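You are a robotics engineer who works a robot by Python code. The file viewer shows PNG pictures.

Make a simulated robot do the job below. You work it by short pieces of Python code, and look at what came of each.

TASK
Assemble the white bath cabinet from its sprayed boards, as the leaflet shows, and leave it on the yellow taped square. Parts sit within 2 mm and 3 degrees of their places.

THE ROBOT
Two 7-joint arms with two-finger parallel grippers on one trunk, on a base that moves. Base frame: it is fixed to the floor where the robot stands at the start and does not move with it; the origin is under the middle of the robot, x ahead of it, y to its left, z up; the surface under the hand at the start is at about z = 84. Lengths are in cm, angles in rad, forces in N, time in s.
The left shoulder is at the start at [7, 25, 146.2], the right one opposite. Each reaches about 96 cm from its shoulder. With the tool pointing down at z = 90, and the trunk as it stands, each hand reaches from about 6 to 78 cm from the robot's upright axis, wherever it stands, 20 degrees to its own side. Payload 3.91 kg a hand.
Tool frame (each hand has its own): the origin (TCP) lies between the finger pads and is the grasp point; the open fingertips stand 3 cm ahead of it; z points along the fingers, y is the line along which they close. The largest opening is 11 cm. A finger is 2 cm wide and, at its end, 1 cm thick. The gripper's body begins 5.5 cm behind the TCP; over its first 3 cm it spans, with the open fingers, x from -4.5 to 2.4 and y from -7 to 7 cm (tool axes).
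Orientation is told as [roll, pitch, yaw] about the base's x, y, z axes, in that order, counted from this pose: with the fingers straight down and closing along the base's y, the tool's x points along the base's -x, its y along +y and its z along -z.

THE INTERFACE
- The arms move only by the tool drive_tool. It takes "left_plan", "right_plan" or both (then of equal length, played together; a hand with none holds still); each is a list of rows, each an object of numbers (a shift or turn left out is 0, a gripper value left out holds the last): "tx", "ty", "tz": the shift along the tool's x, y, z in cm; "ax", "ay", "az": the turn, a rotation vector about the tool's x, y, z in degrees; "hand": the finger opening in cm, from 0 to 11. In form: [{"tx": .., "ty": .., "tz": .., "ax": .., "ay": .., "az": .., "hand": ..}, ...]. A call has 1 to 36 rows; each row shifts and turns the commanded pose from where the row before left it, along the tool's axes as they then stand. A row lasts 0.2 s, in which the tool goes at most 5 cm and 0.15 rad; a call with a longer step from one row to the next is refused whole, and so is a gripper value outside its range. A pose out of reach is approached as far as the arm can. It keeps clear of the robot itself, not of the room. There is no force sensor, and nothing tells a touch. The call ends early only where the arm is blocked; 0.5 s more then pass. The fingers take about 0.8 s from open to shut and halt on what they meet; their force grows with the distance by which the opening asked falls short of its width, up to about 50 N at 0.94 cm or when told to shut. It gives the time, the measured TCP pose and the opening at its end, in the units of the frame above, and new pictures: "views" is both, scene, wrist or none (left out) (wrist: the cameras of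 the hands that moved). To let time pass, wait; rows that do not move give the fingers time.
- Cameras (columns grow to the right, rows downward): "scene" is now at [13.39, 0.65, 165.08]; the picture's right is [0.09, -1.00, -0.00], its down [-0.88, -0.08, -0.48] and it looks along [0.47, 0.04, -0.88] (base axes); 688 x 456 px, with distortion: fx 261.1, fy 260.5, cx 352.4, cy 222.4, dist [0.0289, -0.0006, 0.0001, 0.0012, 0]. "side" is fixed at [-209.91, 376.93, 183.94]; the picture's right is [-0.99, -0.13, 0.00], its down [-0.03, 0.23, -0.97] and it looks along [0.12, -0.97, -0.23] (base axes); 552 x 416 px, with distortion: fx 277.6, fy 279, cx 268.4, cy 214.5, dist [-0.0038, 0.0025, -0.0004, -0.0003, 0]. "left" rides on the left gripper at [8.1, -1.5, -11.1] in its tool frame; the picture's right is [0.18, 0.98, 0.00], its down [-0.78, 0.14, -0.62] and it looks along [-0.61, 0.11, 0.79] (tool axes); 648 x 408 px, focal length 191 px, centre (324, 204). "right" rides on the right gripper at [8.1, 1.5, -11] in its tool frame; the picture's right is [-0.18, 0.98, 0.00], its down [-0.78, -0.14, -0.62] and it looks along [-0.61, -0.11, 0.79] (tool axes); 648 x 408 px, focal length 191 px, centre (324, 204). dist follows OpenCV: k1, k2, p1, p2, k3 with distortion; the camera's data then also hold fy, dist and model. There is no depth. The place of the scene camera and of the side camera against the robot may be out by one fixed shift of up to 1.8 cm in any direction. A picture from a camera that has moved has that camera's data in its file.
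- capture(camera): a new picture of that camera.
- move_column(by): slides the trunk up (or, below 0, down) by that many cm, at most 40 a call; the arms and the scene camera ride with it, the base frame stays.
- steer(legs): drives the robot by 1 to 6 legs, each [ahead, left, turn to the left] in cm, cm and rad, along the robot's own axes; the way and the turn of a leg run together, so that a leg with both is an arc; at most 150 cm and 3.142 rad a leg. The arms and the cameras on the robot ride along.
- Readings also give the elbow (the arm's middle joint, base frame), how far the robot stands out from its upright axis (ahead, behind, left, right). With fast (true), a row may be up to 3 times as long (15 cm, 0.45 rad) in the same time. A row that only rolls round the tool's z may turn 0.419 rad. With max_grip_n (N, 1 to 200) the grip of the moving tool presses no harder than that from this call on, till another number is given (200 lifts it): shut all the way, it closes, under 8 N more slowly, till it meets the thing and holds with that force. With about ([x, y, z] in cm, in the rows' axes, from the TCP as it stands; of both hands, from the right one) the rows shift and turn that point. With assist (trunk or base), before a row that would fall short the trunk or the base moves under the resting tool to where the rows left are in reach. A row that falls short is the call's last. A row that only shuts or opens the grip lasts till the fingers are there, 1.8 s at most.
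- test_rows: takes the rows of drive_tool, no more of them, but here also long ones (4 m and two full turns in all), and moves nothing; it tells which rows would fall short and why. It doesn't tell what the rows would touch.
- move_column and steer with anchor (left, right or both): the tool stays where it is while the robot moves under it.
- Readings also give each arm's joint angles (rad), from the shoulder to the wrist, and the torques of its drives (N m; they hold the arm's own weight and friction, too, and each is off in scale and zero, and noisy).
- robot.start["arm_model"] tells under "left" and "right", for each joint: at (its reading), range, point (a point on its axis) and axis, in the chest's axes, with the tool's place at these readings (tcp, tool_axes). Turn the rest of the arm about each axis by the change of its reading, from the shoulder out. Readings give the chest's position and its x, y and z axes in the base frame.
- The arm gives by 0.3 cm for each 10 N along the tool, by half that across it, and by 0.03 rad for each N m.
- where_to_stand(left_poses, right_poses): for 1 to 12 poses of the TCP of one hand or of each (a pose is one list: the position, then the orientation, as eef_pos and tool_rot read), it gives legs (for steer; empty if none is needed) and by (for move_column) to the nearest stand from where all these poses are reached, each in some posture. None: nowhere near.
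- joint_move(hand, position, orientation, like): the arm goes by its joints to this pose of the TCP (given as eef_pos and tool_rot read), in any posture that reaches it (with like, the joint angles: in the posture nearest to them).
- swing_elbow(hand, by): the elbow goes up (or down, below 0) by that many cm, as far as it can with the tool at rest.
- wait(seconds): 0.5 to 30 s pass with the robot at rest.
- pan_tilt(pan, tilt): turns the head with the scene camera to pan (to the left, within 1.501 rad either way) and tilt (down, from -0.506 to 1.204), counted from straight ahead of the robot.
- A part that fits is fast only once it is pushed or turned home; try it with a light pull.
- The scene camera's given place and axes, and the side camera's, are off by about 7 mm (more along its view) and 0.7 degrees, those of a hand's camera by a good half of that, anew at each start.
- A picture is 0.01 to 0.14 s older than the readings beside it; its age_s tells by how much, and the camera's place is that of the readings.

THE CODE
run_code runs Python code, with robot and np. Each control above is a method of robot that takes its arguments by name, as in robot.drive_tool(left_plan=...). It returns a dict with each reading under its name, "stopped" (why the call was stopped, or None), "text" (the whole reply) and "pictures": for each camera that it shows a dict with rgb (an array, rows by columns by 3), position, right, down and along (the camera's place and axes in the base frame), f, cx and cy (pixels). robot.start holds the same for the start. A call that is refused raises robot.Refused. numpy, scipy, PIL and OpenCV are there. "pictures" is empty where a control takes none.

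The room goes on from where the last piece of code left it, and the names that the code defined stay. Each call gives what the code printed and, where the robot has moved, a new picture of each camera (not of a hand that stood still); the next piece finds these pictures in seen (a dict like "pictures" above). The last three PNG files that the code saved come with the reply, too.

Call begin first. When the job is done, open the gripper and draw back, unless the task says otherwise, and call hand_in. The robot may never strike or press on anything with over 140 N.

Request:
begin()

```text
The code runs in /workdir/runs/start0.
clock: 0.0
left_eef_pos: [66.01, 20.81, 117.93]
left_tool_rot: [0.001, 0.002, 0.002]
left_opening: 10.98
left_joint angles: [1.012, 0.524, -0.92, 1.487, 1.045, -1.836, 0.733]
left_joint torques: [27.89, 2.97, 15.05, 2.97, 0.02, -0.16, -0.45]
left_elbow: [37.62, 43.44, 128.3]
right_eef_pos: [56.35, -35.61, 107.7]
right_tool_rot: [0.0, 0.003, -0.001]
right_opening: 11.01
right_joint angles: [0.372, 0.424, -0.129, 1.71, 0.49, -2.009, 0.192]
right_joint torques: [16.87, 7.26, 4.62, 7.33, 0.03, -0.02, 0.04]
right_elbow: [22.05, -41.13, 112.75]
trunk travel left (down, up): [-89.6, 4.3]
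robot x, y, heading: [-0.19, 0.04, 0.0]
stands out: [71.6, 29.0, 52.4, 48.5]
chest position: [0.57, -0.02, 146.11]
chest axes: [[1.0, 0.0, -0.0039], [0.0, 1.0, 0.0002], [0.0039, -0.0002, 1.0]]
head pan, tilt: [0.087, 1.07]
at 0 s; pictures: scene, right, left, side
```

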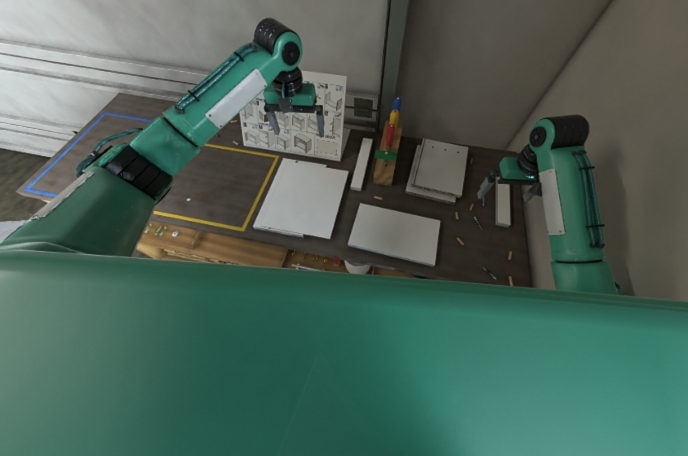

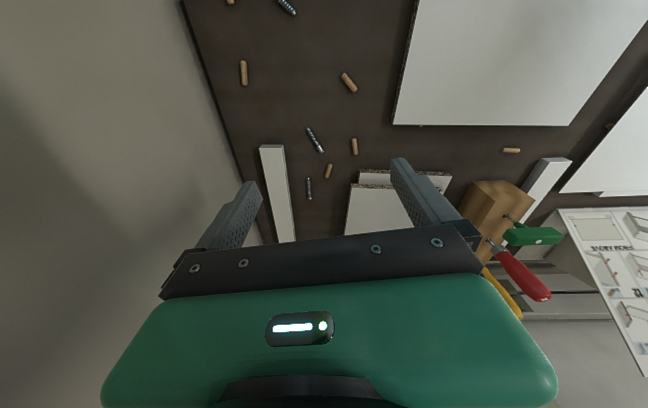

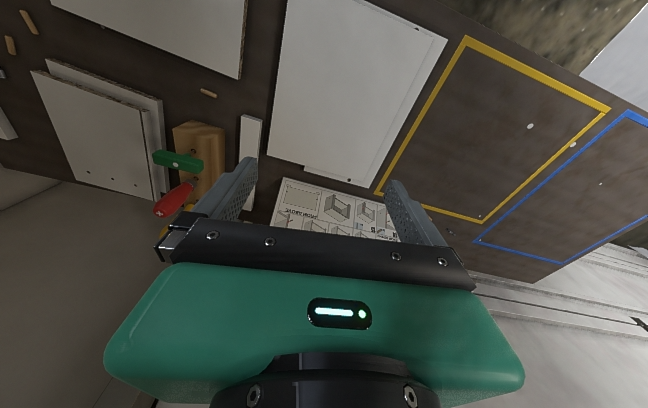

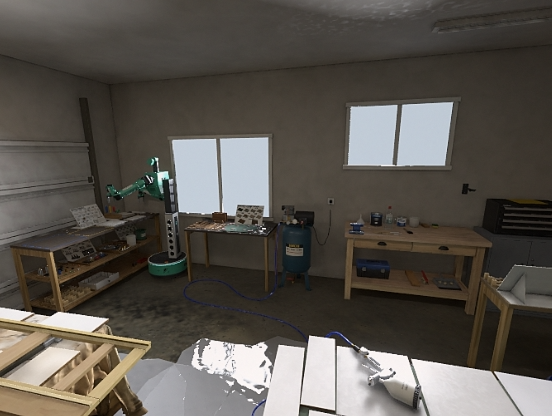

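```python
from PIL import Image
import cv2, os, json
print(robot.start.keys())
print(robot.start['arm_model'])
for k,v in robot.start['pictures'].items():
    print(k,{a:(b if a!='rgb' else b.shape) for a,b in v.items()})
def up(p,box=None,s=3,name='a.png'):
    im=Image.fromarray(np.asarray(p['rgb'] if isinstance(p,dict) else p).astype(np.uint8))
    if box: im=im.crop(box)
    im=im.resize((int(im.width*s),int(im.height*s)),Image.LANCZOS); im.save(name); return im
up(robot.start['pictures']['scene'],(200,50,560,300),4,'a.png')
print(os.listdir('.'))
```

```text
dict_keys(['stopped', 'text', 'clock', 'left_eef_pos', 'left_tool_rot', 'left_opening', 'left_joint angles', 'left_joint torques', 'left_elbow', 'right_eef_pos', 'right_tool_rot', 'right_opening', 'right_joint angles', 'right_joint torques', 'right_elbow', 'trunk travel left (down, up)', 'robot x, y, heading', 'stands out', 'chest position', 'chest axes', 'head pan, tilt', 'pictures', 'arm_model'])
{'left': {'at': [1.01159, 0.5243, -0.91961, 1.48754, 1.04528, -1.83574, 0.73234], 'range': [[-1.15192, 2.96706], [-0.40143, 2.56563], [-2.56563, 2.56563], [0.03491, 2.51327], [-2.86234, 2.86234], [-2.00713, 2.00713], [-3.00197, 3.00197]], 'point': [[6.43, 17.47, 0.06], [6.43, 25.03, 0.05], [15.25, 31.03, -5.42], [37.17, 43.67, -17.59], [47.01, 37.15, -15.4], [65.04, 20.94, -8.7], [65.08, 20.93, -14.2]], 'axis': [[0.0, -1.0, 0.0002], [0.5271, 0.0002, 0.8498], [-0.7357, -0.5005, 0.4564], [-0.1614, -0.5249, -0.8357], [-0.7167, 0.6445, -0.2664], [-0.6679, -0.7443, -0.0039], [-0.0061, 0.0003, 1.0]], 'slides': [False, False, False, False, False, False, False], 'tcp': [65.16, 20.93, -27.7], 'tool_axes': [[-1.0, -0.0011, -0.0061], [-0.0011, 1.0, -0.0003], [0.0061, -0.0003, -1.0]]}, 'right': {'at': [0.37123, 0.42324, -0.12846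, 1.71077, 0.48991, -2.00835, 0.19216], 'range': [[-1.15192, 2.96706], [-0.40143, 2.56563], [-2.56563, 2.56563], [0.03491, 2.51327], [-2.86234, 2.86234], [-2.00713, 2.00713], [-3.00197, 3.00197]], 'point': [[6.43, -17.41, 0.06], [6.43, -24.97, 0.06], [10.44, -29.9, -10.12], [21.67, -41.17, -33.24], [33.09, -39.91, -29.74], [55.39, -35.55, -18.93], [55.42, -35.55, -24.43]], 'axis': [[0.0, -1.0, 0.0002], [-0.9305, -0.0001, -0.3664], [0.334, -0.4109, -0.8483], [-0.0301, -0.9041, 0.4262], [0.8862, 0.1731, 0.4297], [0.191, -0.9816, 0.0015], [0.0068, -0.0002, -1.0]], 'slides': [False, False, False, False, False, False, False], 'tcp': [55.52, -35.55, -37.93], 'tool_axes': [[-1.0, 0.0, -0.0068], [0.0, 1.0, -0.0002], [0.0068, -0.0002, -1.0]]}}
scene {'position': array([ 13.39,   0.65, 165.08]), 'right': array([ 8.670e-02, -9.962e-01, -5.000e-04]), 'down': array([-0.8757, -0.076 , -0.4769]), 'along': array([ 0.475 ,  0.0418, -0.879 ]), 'f': 261.1, 'cx': 352.4, 'cy': 222.4, 'fy': 260.5, 'dist': array([ 0.0289, -0.0006,  0.0001,  0.0012,  0.    ]), 'model': 'radial', 'age_s': 0.027, 'rgb': (456, 688, 3)}
right {'position': array([ 48.21, -34.14, 118.71]), 'right': array([1.779e-01, 9.841e-01, 4.000e-04]), 'down': array([ 0.7761, -0.1405,  0.6148]), 'along': array([ 0.605 , -0.1091, -0.7888]), 'f': 190.9, 'cx': 324.0, 'cy': 204.0, 'age_s': 0.024, 'rgb': (408, 648, 3)}
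left {'position': array([ 58.02,  19.52, 128.99]), 'right': array([-1.798e-01,  9.837e-01, -6.000e-04]), 'down': array([0.7769, 0.1424, 0.6133]), 'along': array([ 0.6033,  0.1099, -0.7899]), 'f': 190.9, 'cx': 324.0, 'cy': 204.0, 'age_s': 0.035, 'rgb': (408, 648, 3)}
side {'position': array([-209.91,  376.93,  183.94]), 'right': array([-0.992 , -0.1265,  0.    ]), 'down': array([-0.0288,  0.2258, -0.9737]), 'along': array([ 0.1231, -0.9659, -0.2276]), 'f': 277.6, 'cx': 268.4, 'cy': 214.5, 'fy': 279.0, 'dist': array([-0.0038,  0.0025, -0.0004, -0.0003,  0.    ]), 'model': 'radial', 'age_s': 0.067, 'rgb': (416, 552, 3)}
['now.json', '.link', '.new', 'a.png', '.mark', '.shown', 'printed.txt', 'pics']
at 0 s; pictures: a.png
```

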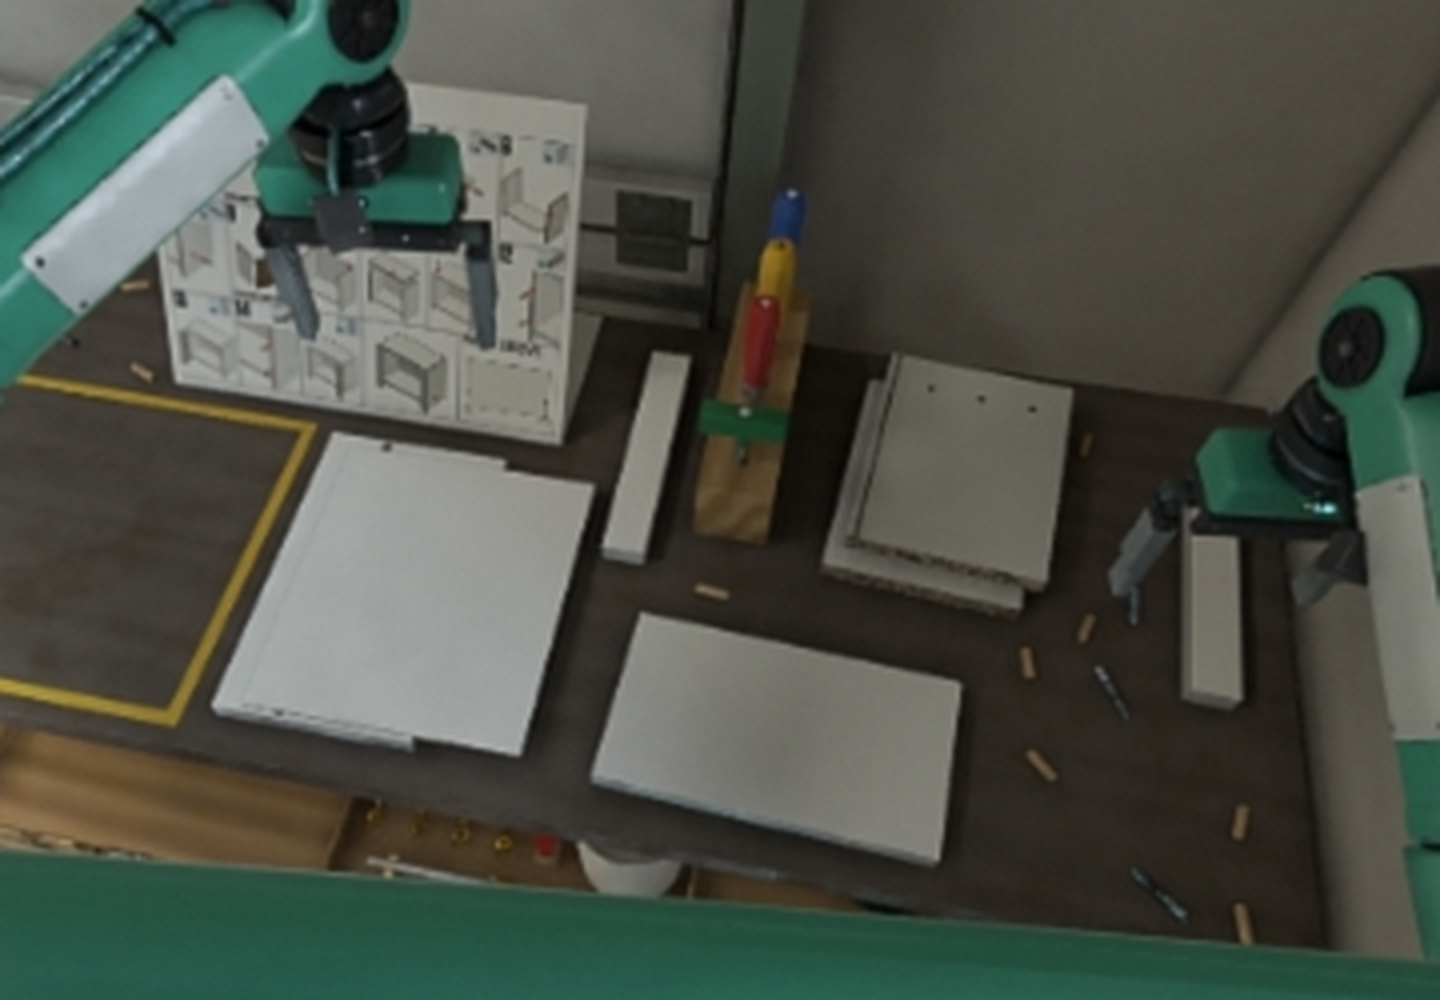

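```python
import time
lib = r'''
import numpy as np, cv2, time
from PIL import Image, ImageDraw
from scipy.spatial.transform import Rotation as Rot
np.set_printoptions(precision=2, suppress=True, linewidth=160)
R0=np.diag([-1.,1,-1])
def rpy2R(r): return Rot.from_euler('xyz',r).as_matrix()@R0
def R2rpy(R): return Rot.from_matrix(R@R0).as_euler('xyz')
def rv(v): return Rot.from_rotvec(np.radians(np.array(v,float))).as_matrix()
def Rx(a): return rv([a,0,0])
def Ry(a): return rv([0,a,0])
def Rz(a): return rv([0,0,a])
def unit(v): v=np.array(v,float); return v/np.linalg.norm(v)
def A(*v): return np.array(v,float)
def Rzy(z,y):
    z=unit(z); y=np.array(y,float); y=unit(y-z*(y@z)); return np.c_[np.cross(y,z),y,z]
def Rzx(z,x):
    z=unit(z); x=np.array(x,float); x=unit(x-z*(x@z)); return np.c_[x,np.cross(z,x),z]
def camK(p):
    return np.array([[p['f'],0,p['cx']],[0,p.get('fy',p['f']),p['cy']],[0,0,1.]]), np.array(p.get('dist',np.zeros(5)),float)
def camR(p):
    M=np.c_[p['right'],p['down'],p['along']]; u,s,vt=np.linalg.svd(M); return u@vt
def ray(p,uv):
    K,d=camK(p); q=cv2.undistortPoints(np.array([[uv]],float),K,d)[0,0]
    return np.array(p['position'],float), unit(camR(p)@np.array([q[0],q[1],1]))
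def onz(p,uv,z):
    o,d=ray(p,uv); return o+d*(z-o[2])/d[2]
def onplane(p,uv,pt,n):
    o,d=ray(p,uv); n=np.array(n,float); return o+d*((np.array(pt)-o)@n)/(d@n)
def proj(p,X):
    K,d=camK(p); X=np.atleast_2d(np.array(X,float)); Xc=(X-p['position'])@camR(p)
    return cv2.projectPoints(Xc,np.zeros(3),np.zeros(3),K,d)[0][:,0].squeeze()
def tri(obs):
    M=np.zeros((3,3)); b=np.zeros(3); rs=[ray(p,uv) for p,uv in obs]
    for o,d in rs:
        P=np.eye(3)-np.outer(d,d); M+=P; b+=P@o
    X=np.linalg.solve(M,b)
    return X,np.array([np.linalg.norm(np.cross(X-o,d)) for o,d in rs])
def up(p,box=None,s=3,name='a.png',rot=0,gain=1,grid=0,gamma=1):
    a=np.asarray(p['rgb'] if isinstance(p,dict) else p).astype(float)
    a=np.clip(255*(np.clip(a*gain,0,255)/255)**gamma,0,255)
    im=Image.fromarray(a.astype(np.uint8))
    if box is None: box=(0,0,im.width,im.height)
    box=tuple(int(b) for b in box)
    im=im.crop(box)
    im=im.resize((int(im.width*s),int(im.height*s)),Image.BICUBIC)
    if grid:
        d=ImageDraw.Draw(im)
        for x in range((box[0]//grid+1)*grid,box[2],grid):
            X=(x-box[0]+.5)*s; d.line([(X,0),(X,8)],fill=(255,255,0)); d.text((X+2,8),str(x),fill=(255,255,0))
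            for y in range((box[1]//grid+1)*grid,box[3],grid):
                Y=(y-box[1]+.5)*s; d.ellipse([X-1,Y-1,X+1,Y+1],fill=(255,0,255))
        for y in range((box[1]//grid+1)*grid,box[3],grid):
            Y=(y-box[1]+.5)*s; d.line([(0,Y),(8,Y)],fill=(255,255,0)); d.text((10,Y-5),str(y),fill=(255,255,0))
    if rot: im=im.rotate(rot,expand=True)
    if name: im.save(name)
    return im
'''
open('lib.py','w').write(lib); exec(lib)
sc=robot.start['pictures']['scene']
def z4(u,v): return (200+u/4-.5,50+v/4-.5)
for n,uv in dict(lfL=(175,385),lfR=(565,443),y1=(315,425),y2=(178,725),b1=(215,710),b2=(520,755),b3=(595,485),b4=(333,435),c1=(590,780),c2=(940,862),c3=(960,682),c4=(640,615),edge=(700,860),back=(900,350),right=(1320,940),blk=(730,540)).items():
    print(n,onz(sc,z4(*uv),84))
```

```text
lfL [89.61 53.09 84.  ]
lfR [85.4 11.7 84. ]
y1 [85.53 37.41 84.  ]
y2 [50.68 41.6  84.  ]
b1 [52.39 38.83 84.  ]
b2 [50.37 11.77 84.  ]
b3 [80.27  8.16 84.  ]
b4 [84.38 35.3  84.  ]
c1 [48.57  5.58 84.  ]
c2 [ 43.86 -23.27  84.  ]
c3 [ 60.83 -26.08  84.  ]
c4 [65.44  2.6  84.  ]
edge [42.31 -3.99 84.  ]
back [101.26 -22.51  84.  ]
right [ 40.17 -51.75  84.  ]
blk [74.68 -5.35 84.  ]
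at 0 s; pictures: none, as the robot has not moved
```

```python
lib2 = r'''
S={}
CMD={}
def upd(r):
    for k,v in r.items():
        if k not in('pictures','text'): S[k]=v
    if r.get('stopped'): print('STOPPED:',r['stopped'])
    return r
def pose(h): return np.array(S[h+'_eef_pos'],float), rpy2R(S[h+'_tool_rot'])
def sync(h=None):
    for k in ([h] if h else ['left','right']): CMD[k]=pose(k)
def mkrows(p0,R0_,wps,step=4.0,astep=8.0,n=None):
    rows=[];poses=[]
    for w in wps:
        p1,R1=np.array(w[0],float),w[1]; hand=w[2] if len(w)>2 else None
        rvv=Rot.from_matrix(R0_.T@R1).as_rotvec(); ang=np.degrees(np.linalg.norm(rvv))
        pure=ang>1e-6 and np.linalg.norm(rvv[:2])<1e-6 and np.linalg.norm(p1-p0)<1e-6
        k=n or max(1,int(np.ceil(np.linalg.norm(p1-p0)/step-1e-9)),int(np.ceil(ang/(astep*(2 if pure else 1))-1e-9)))
        p,R=p0,R0_
        for i in range(1,k+1):
            pn=p0+(p1-p0)*i/k; Rn=R0_@Rot.from_rotvec(rvv*i/k).as_matrix()
            t=R.T@(pn-p); a=np.degrees(rvv/k)
            row=dict(tx=float(t[0]),ty=float(t[1]),tz=float(t[2]),ax=float(a[0]),ay=float(a[1]),az=float(a[2]))
            if hand is not None: row['hand']=float(hand)
            rows.append(row); poses.append((pn,Rn)); p,R=pn,Rn
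        p0,R0_=p1,R1
    return rows,poses
def perr(h):
    p,R=pose(h); pc,Rc=CMD[h]
    return p-pc, np.degrees(Rot.from_matrix(R@Rc.T).as_rotvec())
def rep(h):
    e,a=perr(h); print(h,'pos',pose(h)[0],'err',e,'aerr',a,'open',S[h+'_opening'],'q',np.array(S[h+'_joint angles']))
def path(h,wps,step=4.0,astep=8.0,quiet=False,**kw):
    rows,poses=mkrows(*CMD[h],wps,step,astep)
    for i in range(0,len(rows),36):
        r=upd(robot.drive_tool(**{h+'_plan':rows[i:i+36]},**kw))
        CMD[h]=poses[min(i+36,len(rows))-1]
        if r.get('stopped'):
            print(r['text'][:600]); rep(h); sync(h); raise RuntimeError('stopped')
    if not quiet: rep(h)
    return r
def go(h,p=None,R=None,hand=None,**kw):
    return path(h,[(CMD[h][0] if p is None else p, CMD[h][1] if R is None else R, hand)],**kw)
def rel(h,d,**kw): return go(h,CMD[h][0]+np.array(d,float),**kw)
def grip(h,w,**kw):
    r=upd(robot.drive_tool(**{h+'_plan':[{'hand':float(w)}]},**kw)); print(h,'opening',S[h+'_opening']); return r
def test(h,wps,start=None):
    rows,poses=mkrows(*CMD[h],wps,1000,1000)
    r=robot.test_rows(**{h+'_plan':rows}); print(r['text']); return r
def jm(h,p,R,like=None):
    kw={} if like is None else {'like':[float(x) for x in like]}
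    r=upd(robot.joint_move(hand=h,position=[float(x) for x in p],orientation=[float(x) for x in R2rpy(R)],**kw))
    sync(h); 
    if np.linalg.norm(pose(h)[0]-p)>0.4: print('jm off',pose(h)[0]-p)
    rep(h); return r
PICS={}
def cap(c,name=None):
    r=upd(robot.capture(camera=c)); p=r['pictures'][c]
    p['S']=dict(S)
    if name: PICS[name]=p
    return p
CAMT={'left':(A(8.1,-1.5,-11.1),),'right':(A(8.1,1.5,-11.0),)}
'''
open('lib2.py','w').write(lib2); exec(lib2)
upd(robot.start); sync()
u=unit([-4.2,-41.4,0])
print(onplane(sc,z4(585,105),[85.4,11.7,84],u))
for h in ['left','right']:
    p,R=pose(h); c=robot.start['pictures'][h]
    print(R.T@(c['position']-p)); print(np.round(R.T@camR(c),4).tolist())
```

```text
[ 98.54  10.37 110.81]
[  8.01  -1.26 -11.05]
[[0.1779, -0.776, -0.6051], [0.9841, 0.1415, 0.1079], [0.0019, -0.6147, 0.7888]]
[  8.17   1.46 -10.99]
[[-0.1769, -0.7744, -0.6075], [0.9842, -0.1397, -0.1085], [-0.0009, -0.6171, 0.7869]]
at 0 s; pictures: none, as the robot has not moved
```

```python
R=Rz(-6)@Ry(-50)@R0
test('left',[(A(84,34,108),R)])
go('left',A(84,34,108),R)
p=cap('left','leaf0'); up(p,(60,0,588,260),3,'a.png',rot=180)
```

```text
every row is in reach
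left pos [ 83.97  34.3  108.03] err [-0.03  0.3   0.03] aerr [ 0.22  0.3  -0.2 ] open 10.98 q [ 0.85  0.58 -0.87  1.09  0.68 -0.66  0.34]
at 2 s; pictures: scene, left, side, a.png
```

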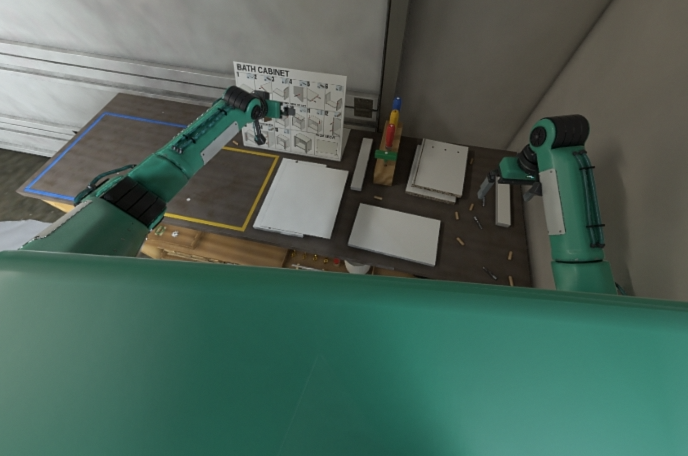

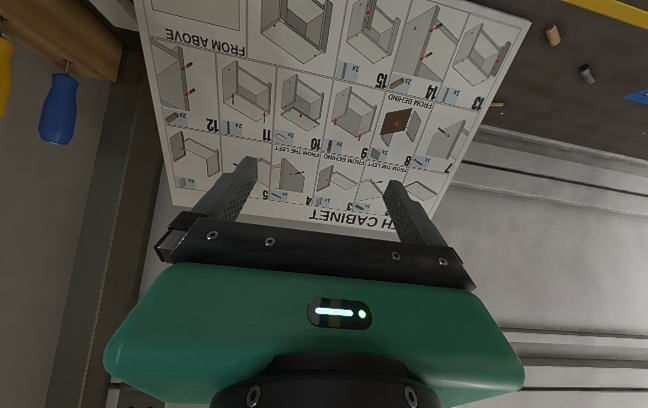

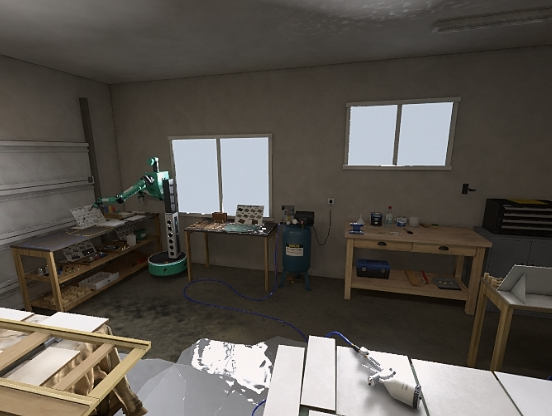

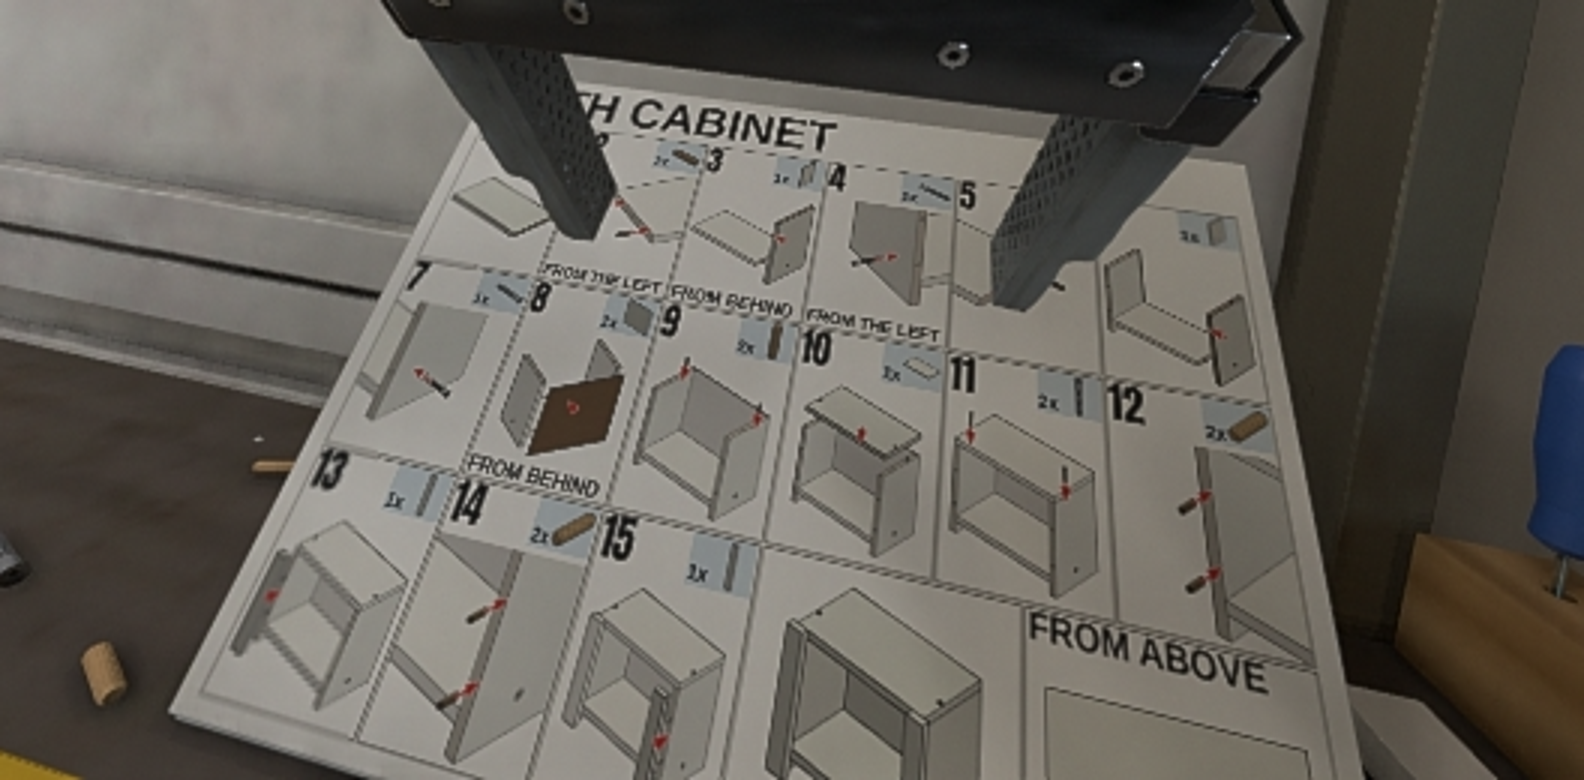

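```python
sc=cap('scene','sc1'); p=PICS['leaf0']
print(tri([(p,(530.5,21.5)),(sc,(243.3,146))]))
print(tri([(p,(172.5,204.5)),(sc,z4(585,105))]))
print(onz(p,(530.5,21.5),84))
def rect(p,o,ex,ey,w,h,s=30,name=None,interp=cv2.INTER_CUBIC):
    # o: top-left 3D point, ex right, ey down
    xs=(np.arange(int(w*s))+.5)/s; ys=(np.arange(int(h*s))+.5)/s
    X=np.array(o)[None,None]+xs[None,:,None]*np.array(ex)[None,None]+ys[:,None,None]*np.array(ey)[None,None]
    Xc=(X-p['position'])@camR(p); K,d=camK(p)
    zz=np.maximum(Xc[...,2],1e-3)
    x=Xc[...,0]/zz; y=Xc[...,1]/zz; r2=x*x+y*y
    k=1+d[0]*r2+d[1]*r2*r2
    xd=x*k+2*d[2]*x*y+d[3]*(r2+2*x*x); yd=y*k+d[2]*(r2+2*y*y)+2*d[3]*x*y
    m1=(K[0,0]*xd+K[0,2]).astype(np.float32); m2=(K[1,1]*yd+K[1,2]).astype(np.float32)
    out=cv2.remap(np.asarray(p['rgb']).astype(np.uint8),m1,m2,interp)
    if name: Image.fromarray(out).save(name)
    return out
import inspect
TR=A(98.5,10.4,110.8); BR=A(85.4,11.7,84); ex=unit([-4.2,-41.4,0]); ey=unit(BR-TR); TL=TR-41.6*ex
rect(p,TL-2*ex-2*ey,ex,ey,46,34,25,'a.png');
```

```text
(array([86.57, 51.  , 88.14]), array([0.8, 0.8]))
(array([ 99.72,  10.78, 110.5 ]), array([0.49, 0.49]))
[90.98 55.22 84.  ]
at 2 s; pictures: a.png
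```

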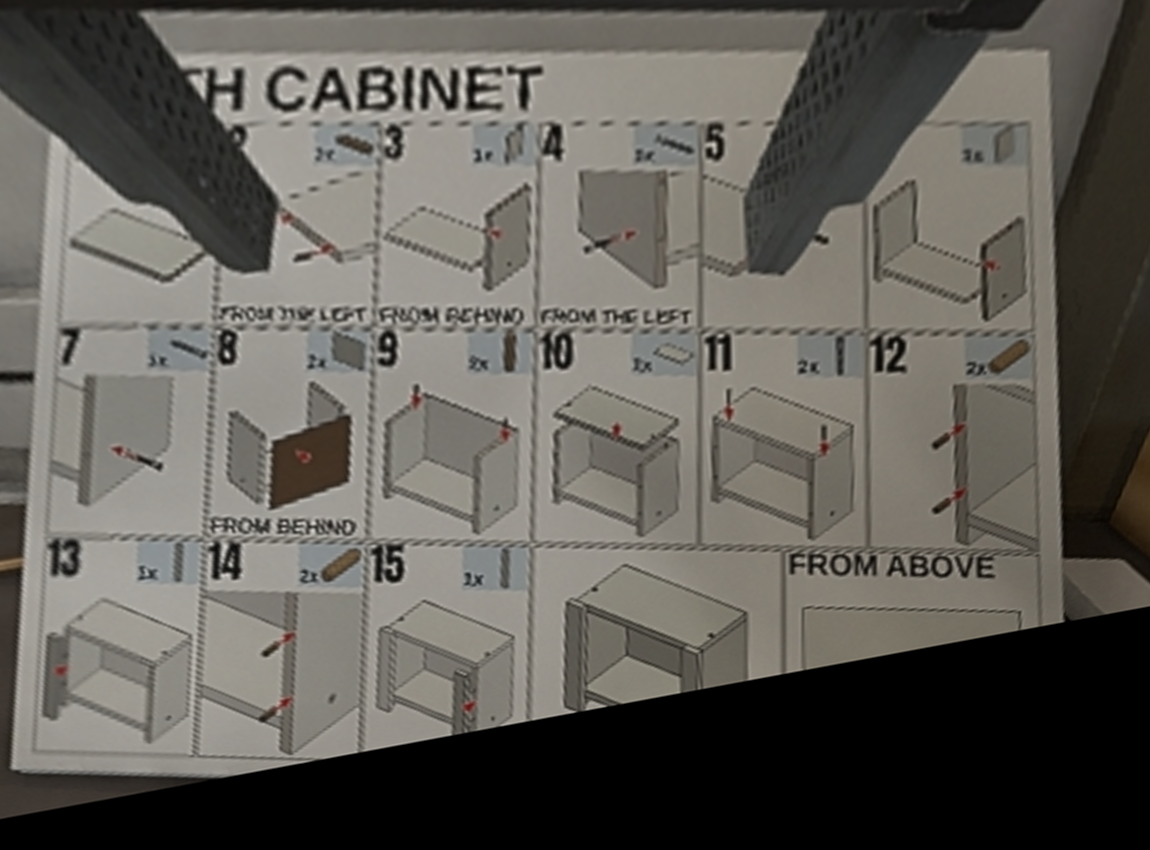

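```python
n=np.cross(ex,ey); print(n)
RL=Rzx(n,ey)
def lpose(a,b,d=17.0):
    cam=TL+a*ex+b*ey-d*n
    return cam-RL@A(8.1,-1.5,-11.1)
pts=[(a,b) for b,aa in [(6,[7,14,21,28,35]),(14.5,[35,28,21,14,7]),(23,[7,14,21,28,35])] for a in aa]
test('left',[(lpose(a,b),RL) for a,b in pts])
go('left',lpose(7,6,22),RL)
LF=[]
for a,b in pts[:5]:
    go('left',lpose(a,b),RL,quiet=True); LF.append(((a,b),cap('left')))
rep('left')
for i,k in enumerate([0,2,4]):
    (a,b),p=LF[k]
    rect(p,TL+(a-8.5)*ex+(b-4.5)*ey,ex,ey,17,11,70,'abc'[i]+'.png')
```

```text
[ 0.89 -0.09 -0.44]
left hand would fall short: row 1, 2, 3, 9, 10, 11, 12 (row 1: the arm is stretched; short by 5.4 cm and 0.07 rad; another posture of the arm reaches the last pose; with assist the robot looks for a place from which the rows are in reach)
left pos [ 93.66  47.53 117.36] err [ 0.33  0.32 -0.13] aerr [ 0.06 -0.11 -0.08] open 10.98 q [ 1.12  0.47 -0.71  0.44  1.45 -0.42 -0.69]
left pos [ 90.9   19.5  117.32] err [-4.07  0.6   2.04] aerr [-0.19 -0.09 -0.02] open 10.98 q [ 0.95  0.29 -0.79  1.    0.25 -0.61  0.59]
at 10 s; pictures: scene, left, side, a.png, b.png, c.png
```

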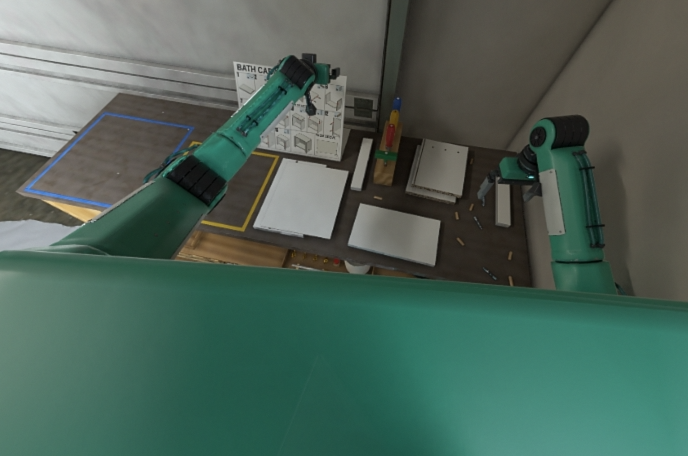

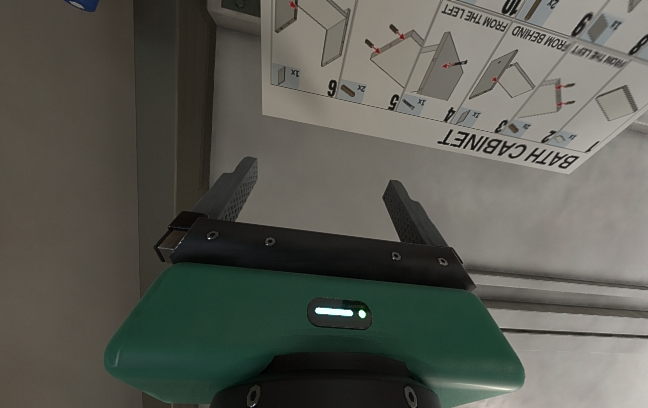

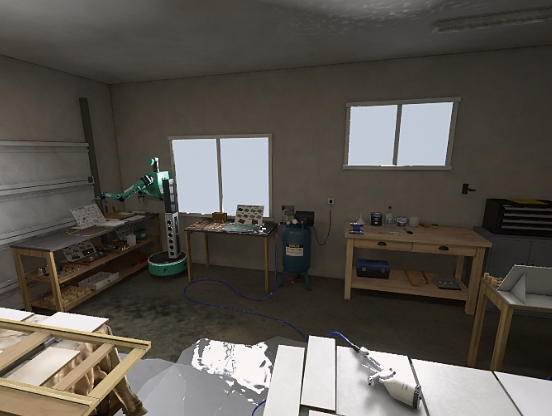

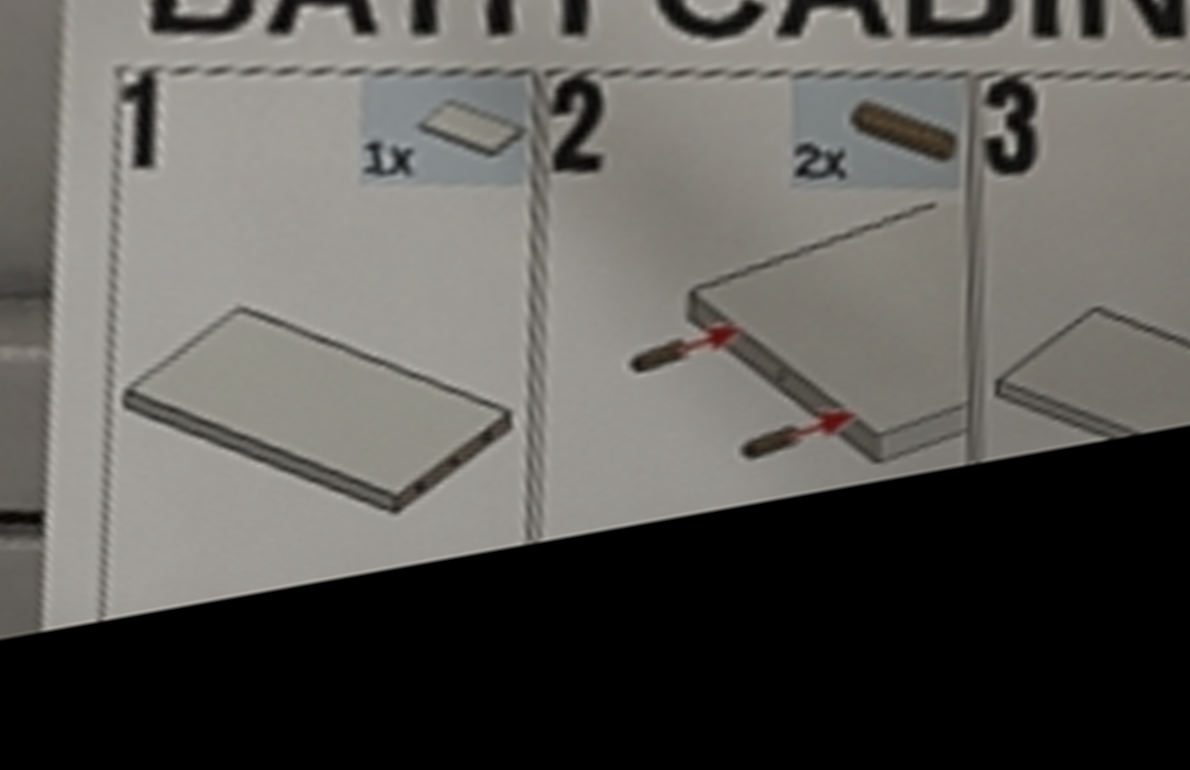

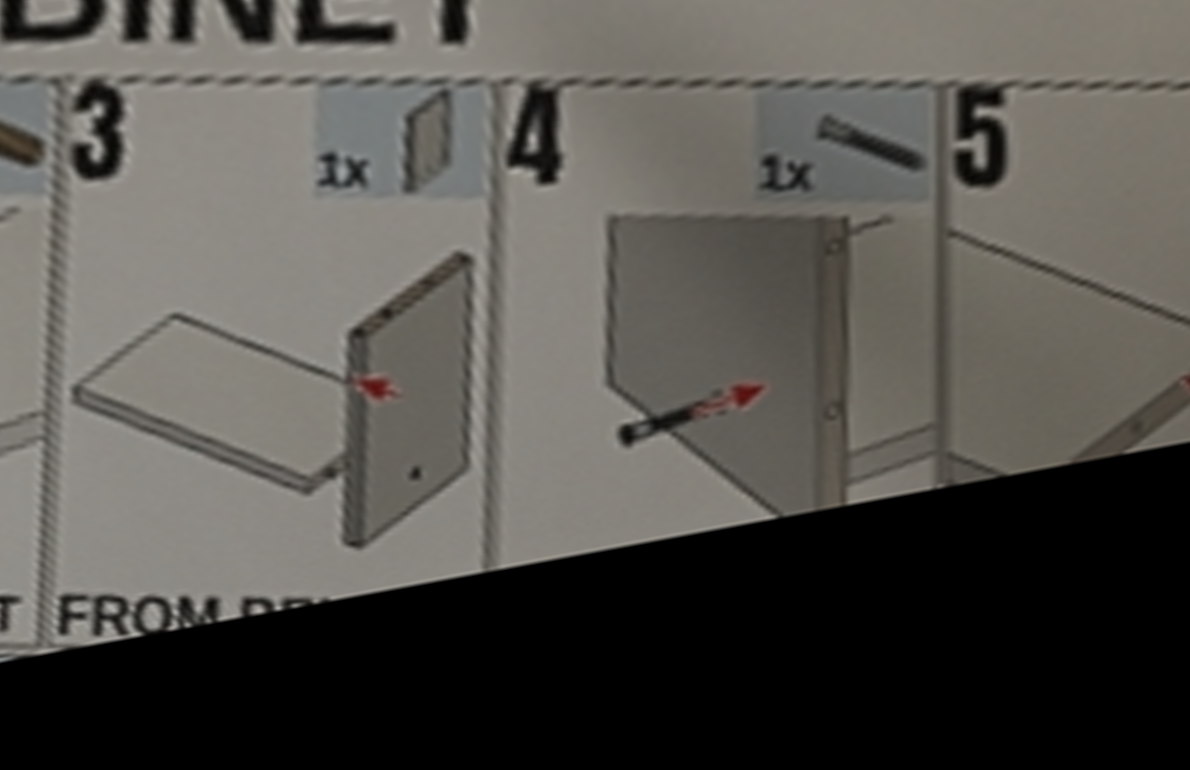

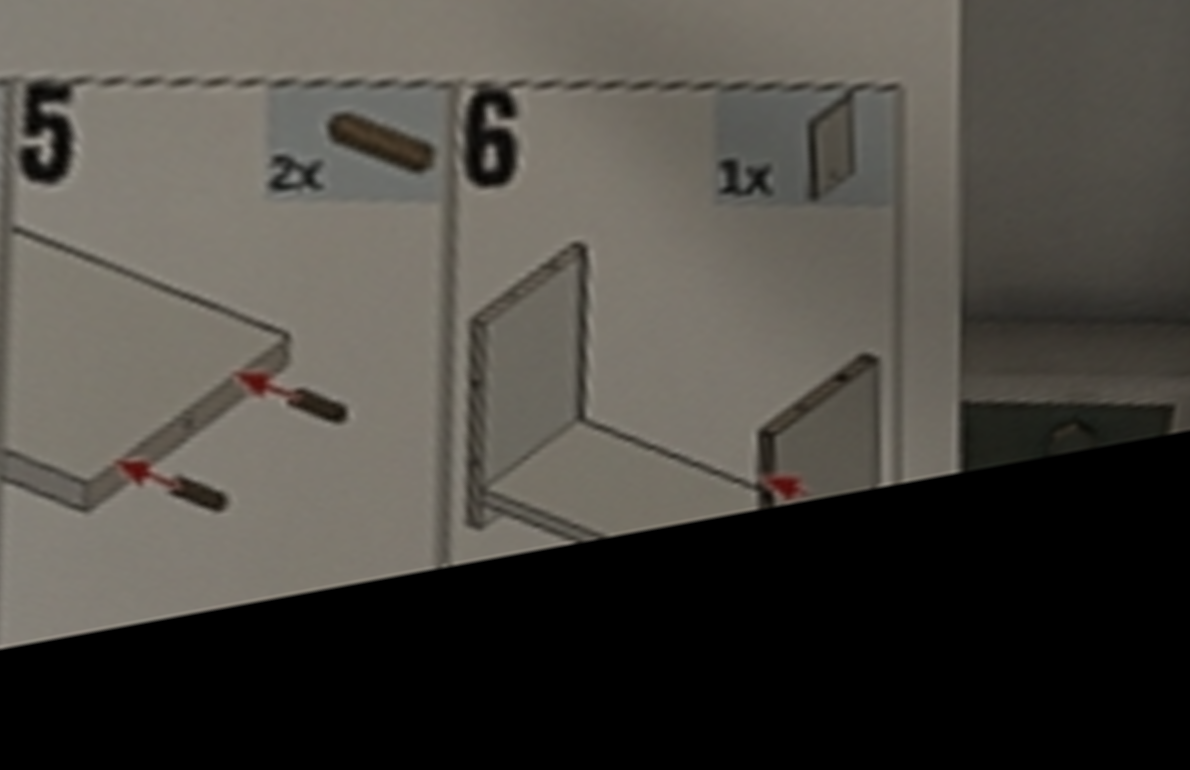

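```python
lib3=r'''
def path(h,wps,step=4.0,astep=8.0,quiet=False,tol=None,**kw):
    rows,poses=mkrows(*CMD[h],wps,step,astep)
    for i in range(0,len(rows),36):
        r=upd(robot.drive_tool(**{h+'_plan':rows[i:i+36]},**kw))
        CMD[h]=poses[min(i+36,len(rows))-1]
        S['last']=r['text']
        head=r['text'].split('clock')[0].strip()
        if r.get('stopped') or 'short' in r['text']:
            print(r['text'][:500]); rep(h); sync(h); raise RuntimeError('stopped')
        if head: print('NOTE',head[:300])
    if not quiet: rep(h)
    return r
def col(by,anchor=None):
    kw={} if anchor is None else {'anchor':anchor}
    r=upd(robot.move_column(by=float(by),**kw)); sync(); print(r['text'].split('clock')[0].strip(),'chest',S['chest position']); return r
def steer(legs,anchor=None):
    kw={} if anchor is None else {'anchor':anchor}
    r=upd(robot.steer(legs=[[float(x) for x in l] for l in legs],**kw)); sync(); print(r['text'].split('clock')[0].strip(),'base',S['robot x, y, heading']); return r
'''
open('lib3.py','w').write(lib3); exec(lib3)
sync()
go('left',lpose(35,10,21),RL)
r=col(-14,'both'); print(r['text'])
pts=[(a,b) for b,aa in [(9,[35,21,8]),(17.5,[8,14,21,28,35]),(25.5,[35,28,21,14,8])] for a in aa]
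test('left',[(lpose(a,b),RL) for a,b in pts])
```

```text
left pos [ 89.84  19.13 113.41] err [ 0.2  -0.31 -0.05] aerr [-0.13 -0.03 -0.03] open 10.98 q [ 0.89  0.28 -0.78  0.98  0.18 -0.56  0.62]
STOPPED: the arm was blocked; the commanded pose is now the measured one
 chest [0.56, 0.02, 145.05]
clock: 11.8
left_eef_pos: [89.79, 19.12, 113.42]
left_tool_rot: [-0.008, -1.117, -0.091]
left_opening: 10.98
left_joint angles: [0.901, 0.293, -0.789, 1.009, 0.195, -0.588, 0.63]
left_joint torques: [30.55, 2.14, 11.38, 5.45, -0.23, 0.45, -0.44]
left_elbow: [38.23, 35.24, 122.08]
right_eef_pos: [56.37, -35.51, 107.68]
right_tool_rot: [0.0, 0.003, -0.001]
right_opening: 11.01
right_joint angles: [0.391, 0.468, -0.169, 1.726, 0.553, -2.012, 0.244]
right_joint torques: [15.89, 8.08, 4.82, 6.65, -0.03, 0.04, 0.04]
right_elbow: [22.71, -42.64, 112.34]
trunk travel left (down, up): [-88.5, 5.5]
robot x, y, heading: [-0.19, 0.04, 0.0]
stands out: [93.6, 29.0, 43.8, 50.3]
chest position: [0.56, 0.02, 145.05]
chest axes: [[1.0, 0.0, -0.0041], [0.0, 1.0, -0.0003], [0.0041, 0.0003, 1.0]]
head pan, tilt: [0.087, 1.07]
stopped: the arm was blocked; the commanded pose is now the measured one
left hand would fall short: row 3, 4, 5, 13 (row 3: joint 4 at its end (1 is at the shoulder); short by 6.1 cm and 0.0 rad; the last pose is in reach with the trunk moved by -5.0 cm; with assist the robot looks for a place from which the rows are in reach)
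at 12 s; pictures: scene, left, side
```

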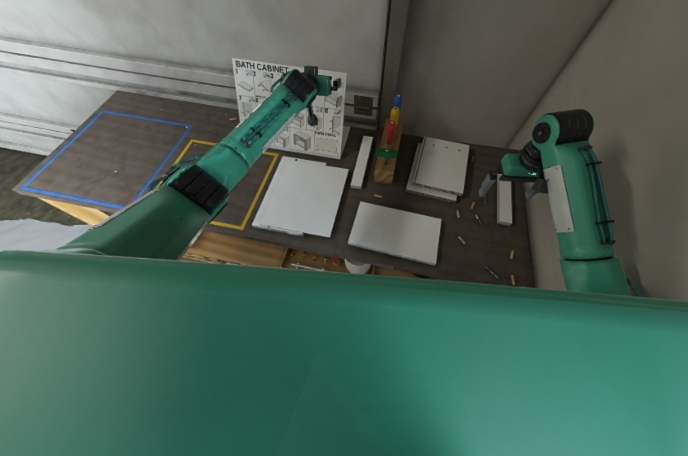

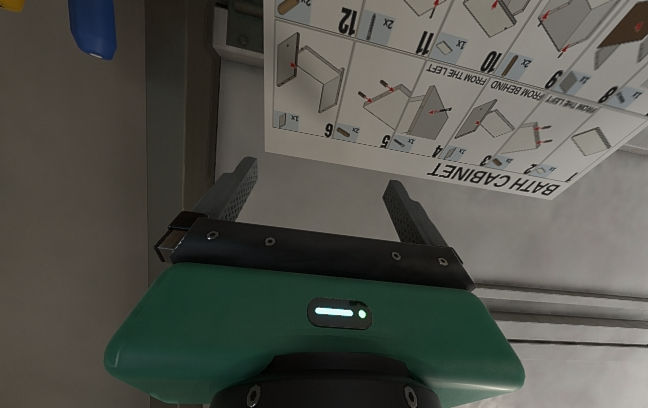

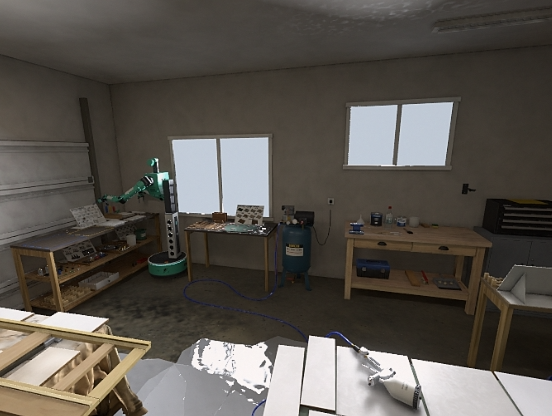

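```python
sc=cap('scene','sc2')
for uv in [(512,145),(560,78),(612,5)]:
    o,d=ray(sc,uv); print(d/d[0])
print(onz(sc,(533,285),84),onz(sc,(522,155),84),onz(sc,(14,190),84),onz(sc,(117,90),84))
test('right',[(A(60,-22,110),Ry(-10)@R0)])
go('right',A(60,-22,110),Ry(-10)@R0)
print(S['right_elbow'],S['stands out'])
up(seen['side'],(0,140,280,320),5,'a.png',gamma=.7)
```

```text
[ 1.   -0.68 -0.94]
[ 1.   -0.68 -0.61]
[ 1.   -0.67 -0.4 ]
[ 39.76 -51.98  84.  ] [ 92.94 -60.07  84.  ] [ 59.27 126.48  84.  ] [116.9  119.51  84.  ]
every row is in reach
STOPPED: stopped in row 2 (right hand): the arm was blocked; the commanded pose is now the measured one
clock: 12.7
left_eef_pos: [89.78, 19.34, 113.33]
left_tool_rot: [-0.013, -1.115, -0.088]
left_opening: 10.98
left_joint angles: [0.901, 0.295, -0.789, 1.012, 0.197, -0.592, 0.63]
left_joint torques: [30.9, 1.33, 11.94, 5.86, -0.21, 0.43, -0.51]
left_elbow: [38.05, 35.11, 122.14]
right_eef_pos: [56.69, -33.02, 108.22]
right_tool_rot: [-0.001, -0.022, 0.001]
right_opening: 11.01
right_joint angles: [0.41, 0.475, -0.23, 1.751, 0.579, -1.991, 0.314]
right_joint torques: [18.36, 12.54, 5.01, 7.21, -0
right pos [ 56.69 -33.02 108.22] err [ -3.31 -11.02  -1.78] aerr [-0.06  8.74  0.05] open 11.01 q [ 0.41  0.47 -0.23  1.75  0.58 -1.99  0.31]
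Traceback (most recent call last):
  File "code8", line 7, in <module>
    go('right',A(60,-22,110),Ry(-10)@R0)
    ~~^^^^^^^^^^^^^^^^^^^^^^^^^^^^^^^^^^
RuntimeError: stopped
at 13 s; pictures: scene, right, side
```

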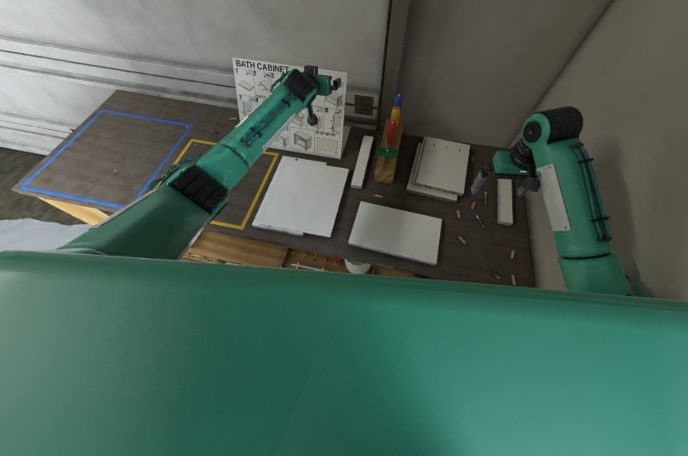

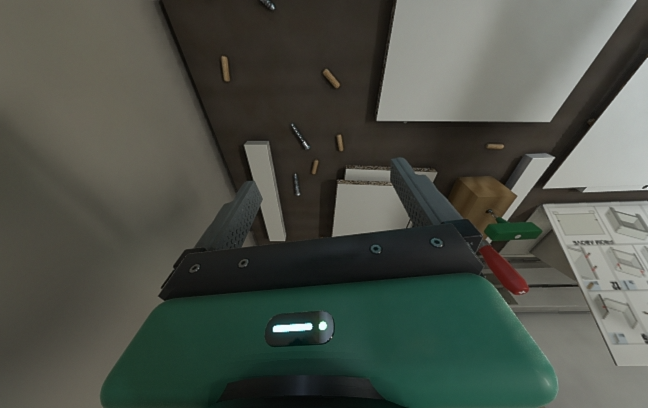

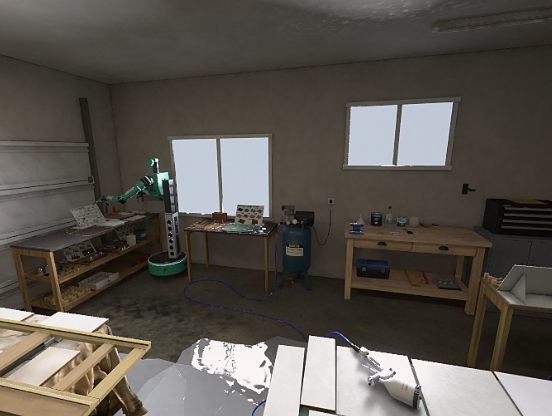

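```python
print(S['right_elbow'],S['stands out'],S['right_joint torques'])
r=steer([[0,22,0]])
print(S['right_elbow'],S['stands out'],S['right_joint torques'])
rep('left');rep('right')
```

```text
[23.02, -42.91, 112.9] [93.5, 29.0, 44.1, 50.5] [18.36, 12.54, 5.01, 7.21, -0.04, -0.08, 0.1]
 base [0.27, 21.52, -0.001]
[23.07, -21.4, 112.79] [93.5, 29.0, 43.9, 50.7] [17.29, 7.28, 5.39, 6.88, 0.04, 0.0, 0.05]
left pos [ 89.9   40.67 113.48] err [0. 0. 0.] aerr [0. 0. 0.] open 10.98 q [ 0.9   0.29 -0.79  1.01  0.2  -0.59  0.63]
right pos [ 56.75 -11.75 107.99] err [0. 0. 0.] aerr [0. 0. 0.] open 11.01 q [ 0.41  0.47 -0.23  1.75  0.58 -1.99  0.31]
at 15 s; pictures: scene, right, left, side
```

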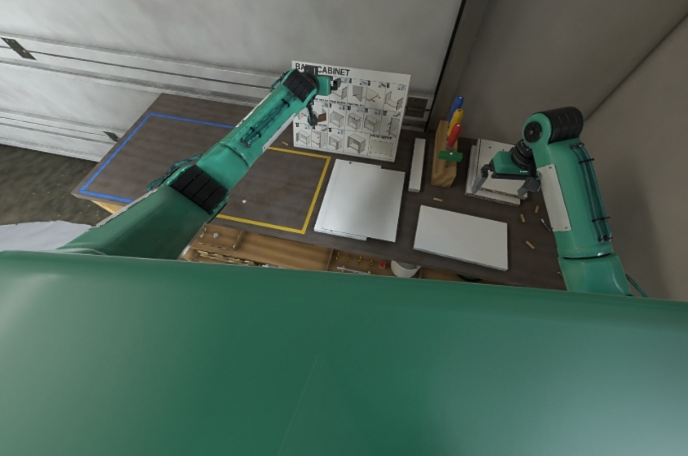

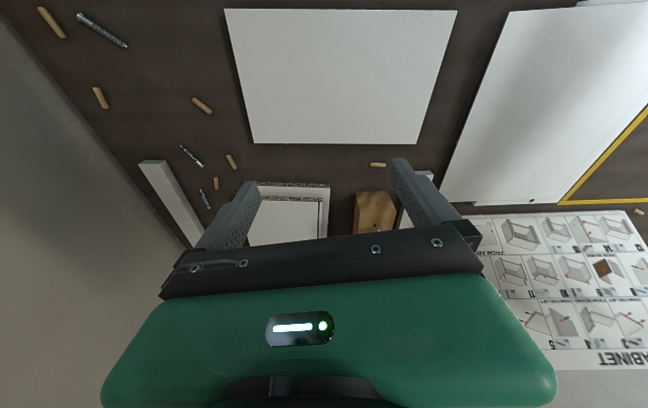

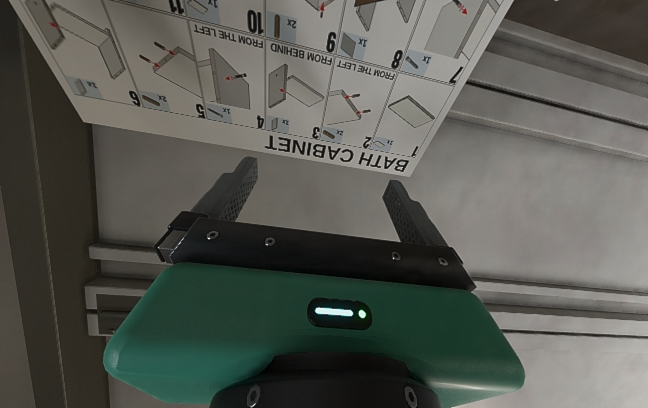

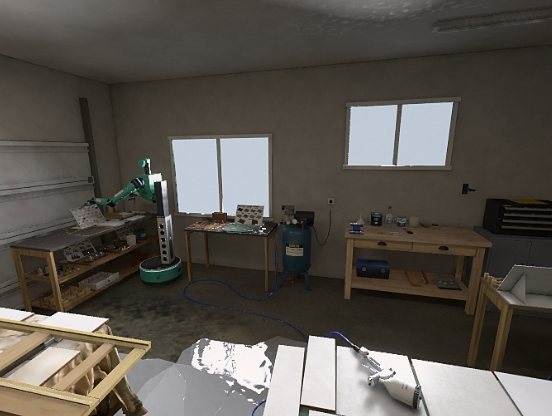

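```python
go('right',A(58,-12,114),Ry(-20)@R0)
print(S['right_elbow'])
r=col(-8,'both')
print(S['right_elbow'],S['stands out'])
pts=[(a,b) for b,aa in [(9,[8,21,35]),(17.5,[35,28,21,14,8]),(25.5,[8,14,21,28,35])] for a in aa]
r=test('left',[(lpose(a,b),RL) for a,b in pts])
```

```text
right pos [ 57.99 -12.06 114.03] err [-0.01 -0.06  0.03] aerr [-0.05  0.06 -0.13] open 11.01 q [ 0.38  0.6  -0.25  1.95  0.6  -1.78  0.42]
[21.39, -26.02, 114.95]
 chest [0.65, 21.44, 136.93]
[25.52, -26.07, 109.43] [93.5, 29.0, 45.6, 56.0]
every row is in reach
at 19 s; pictures: scene, right, side
```

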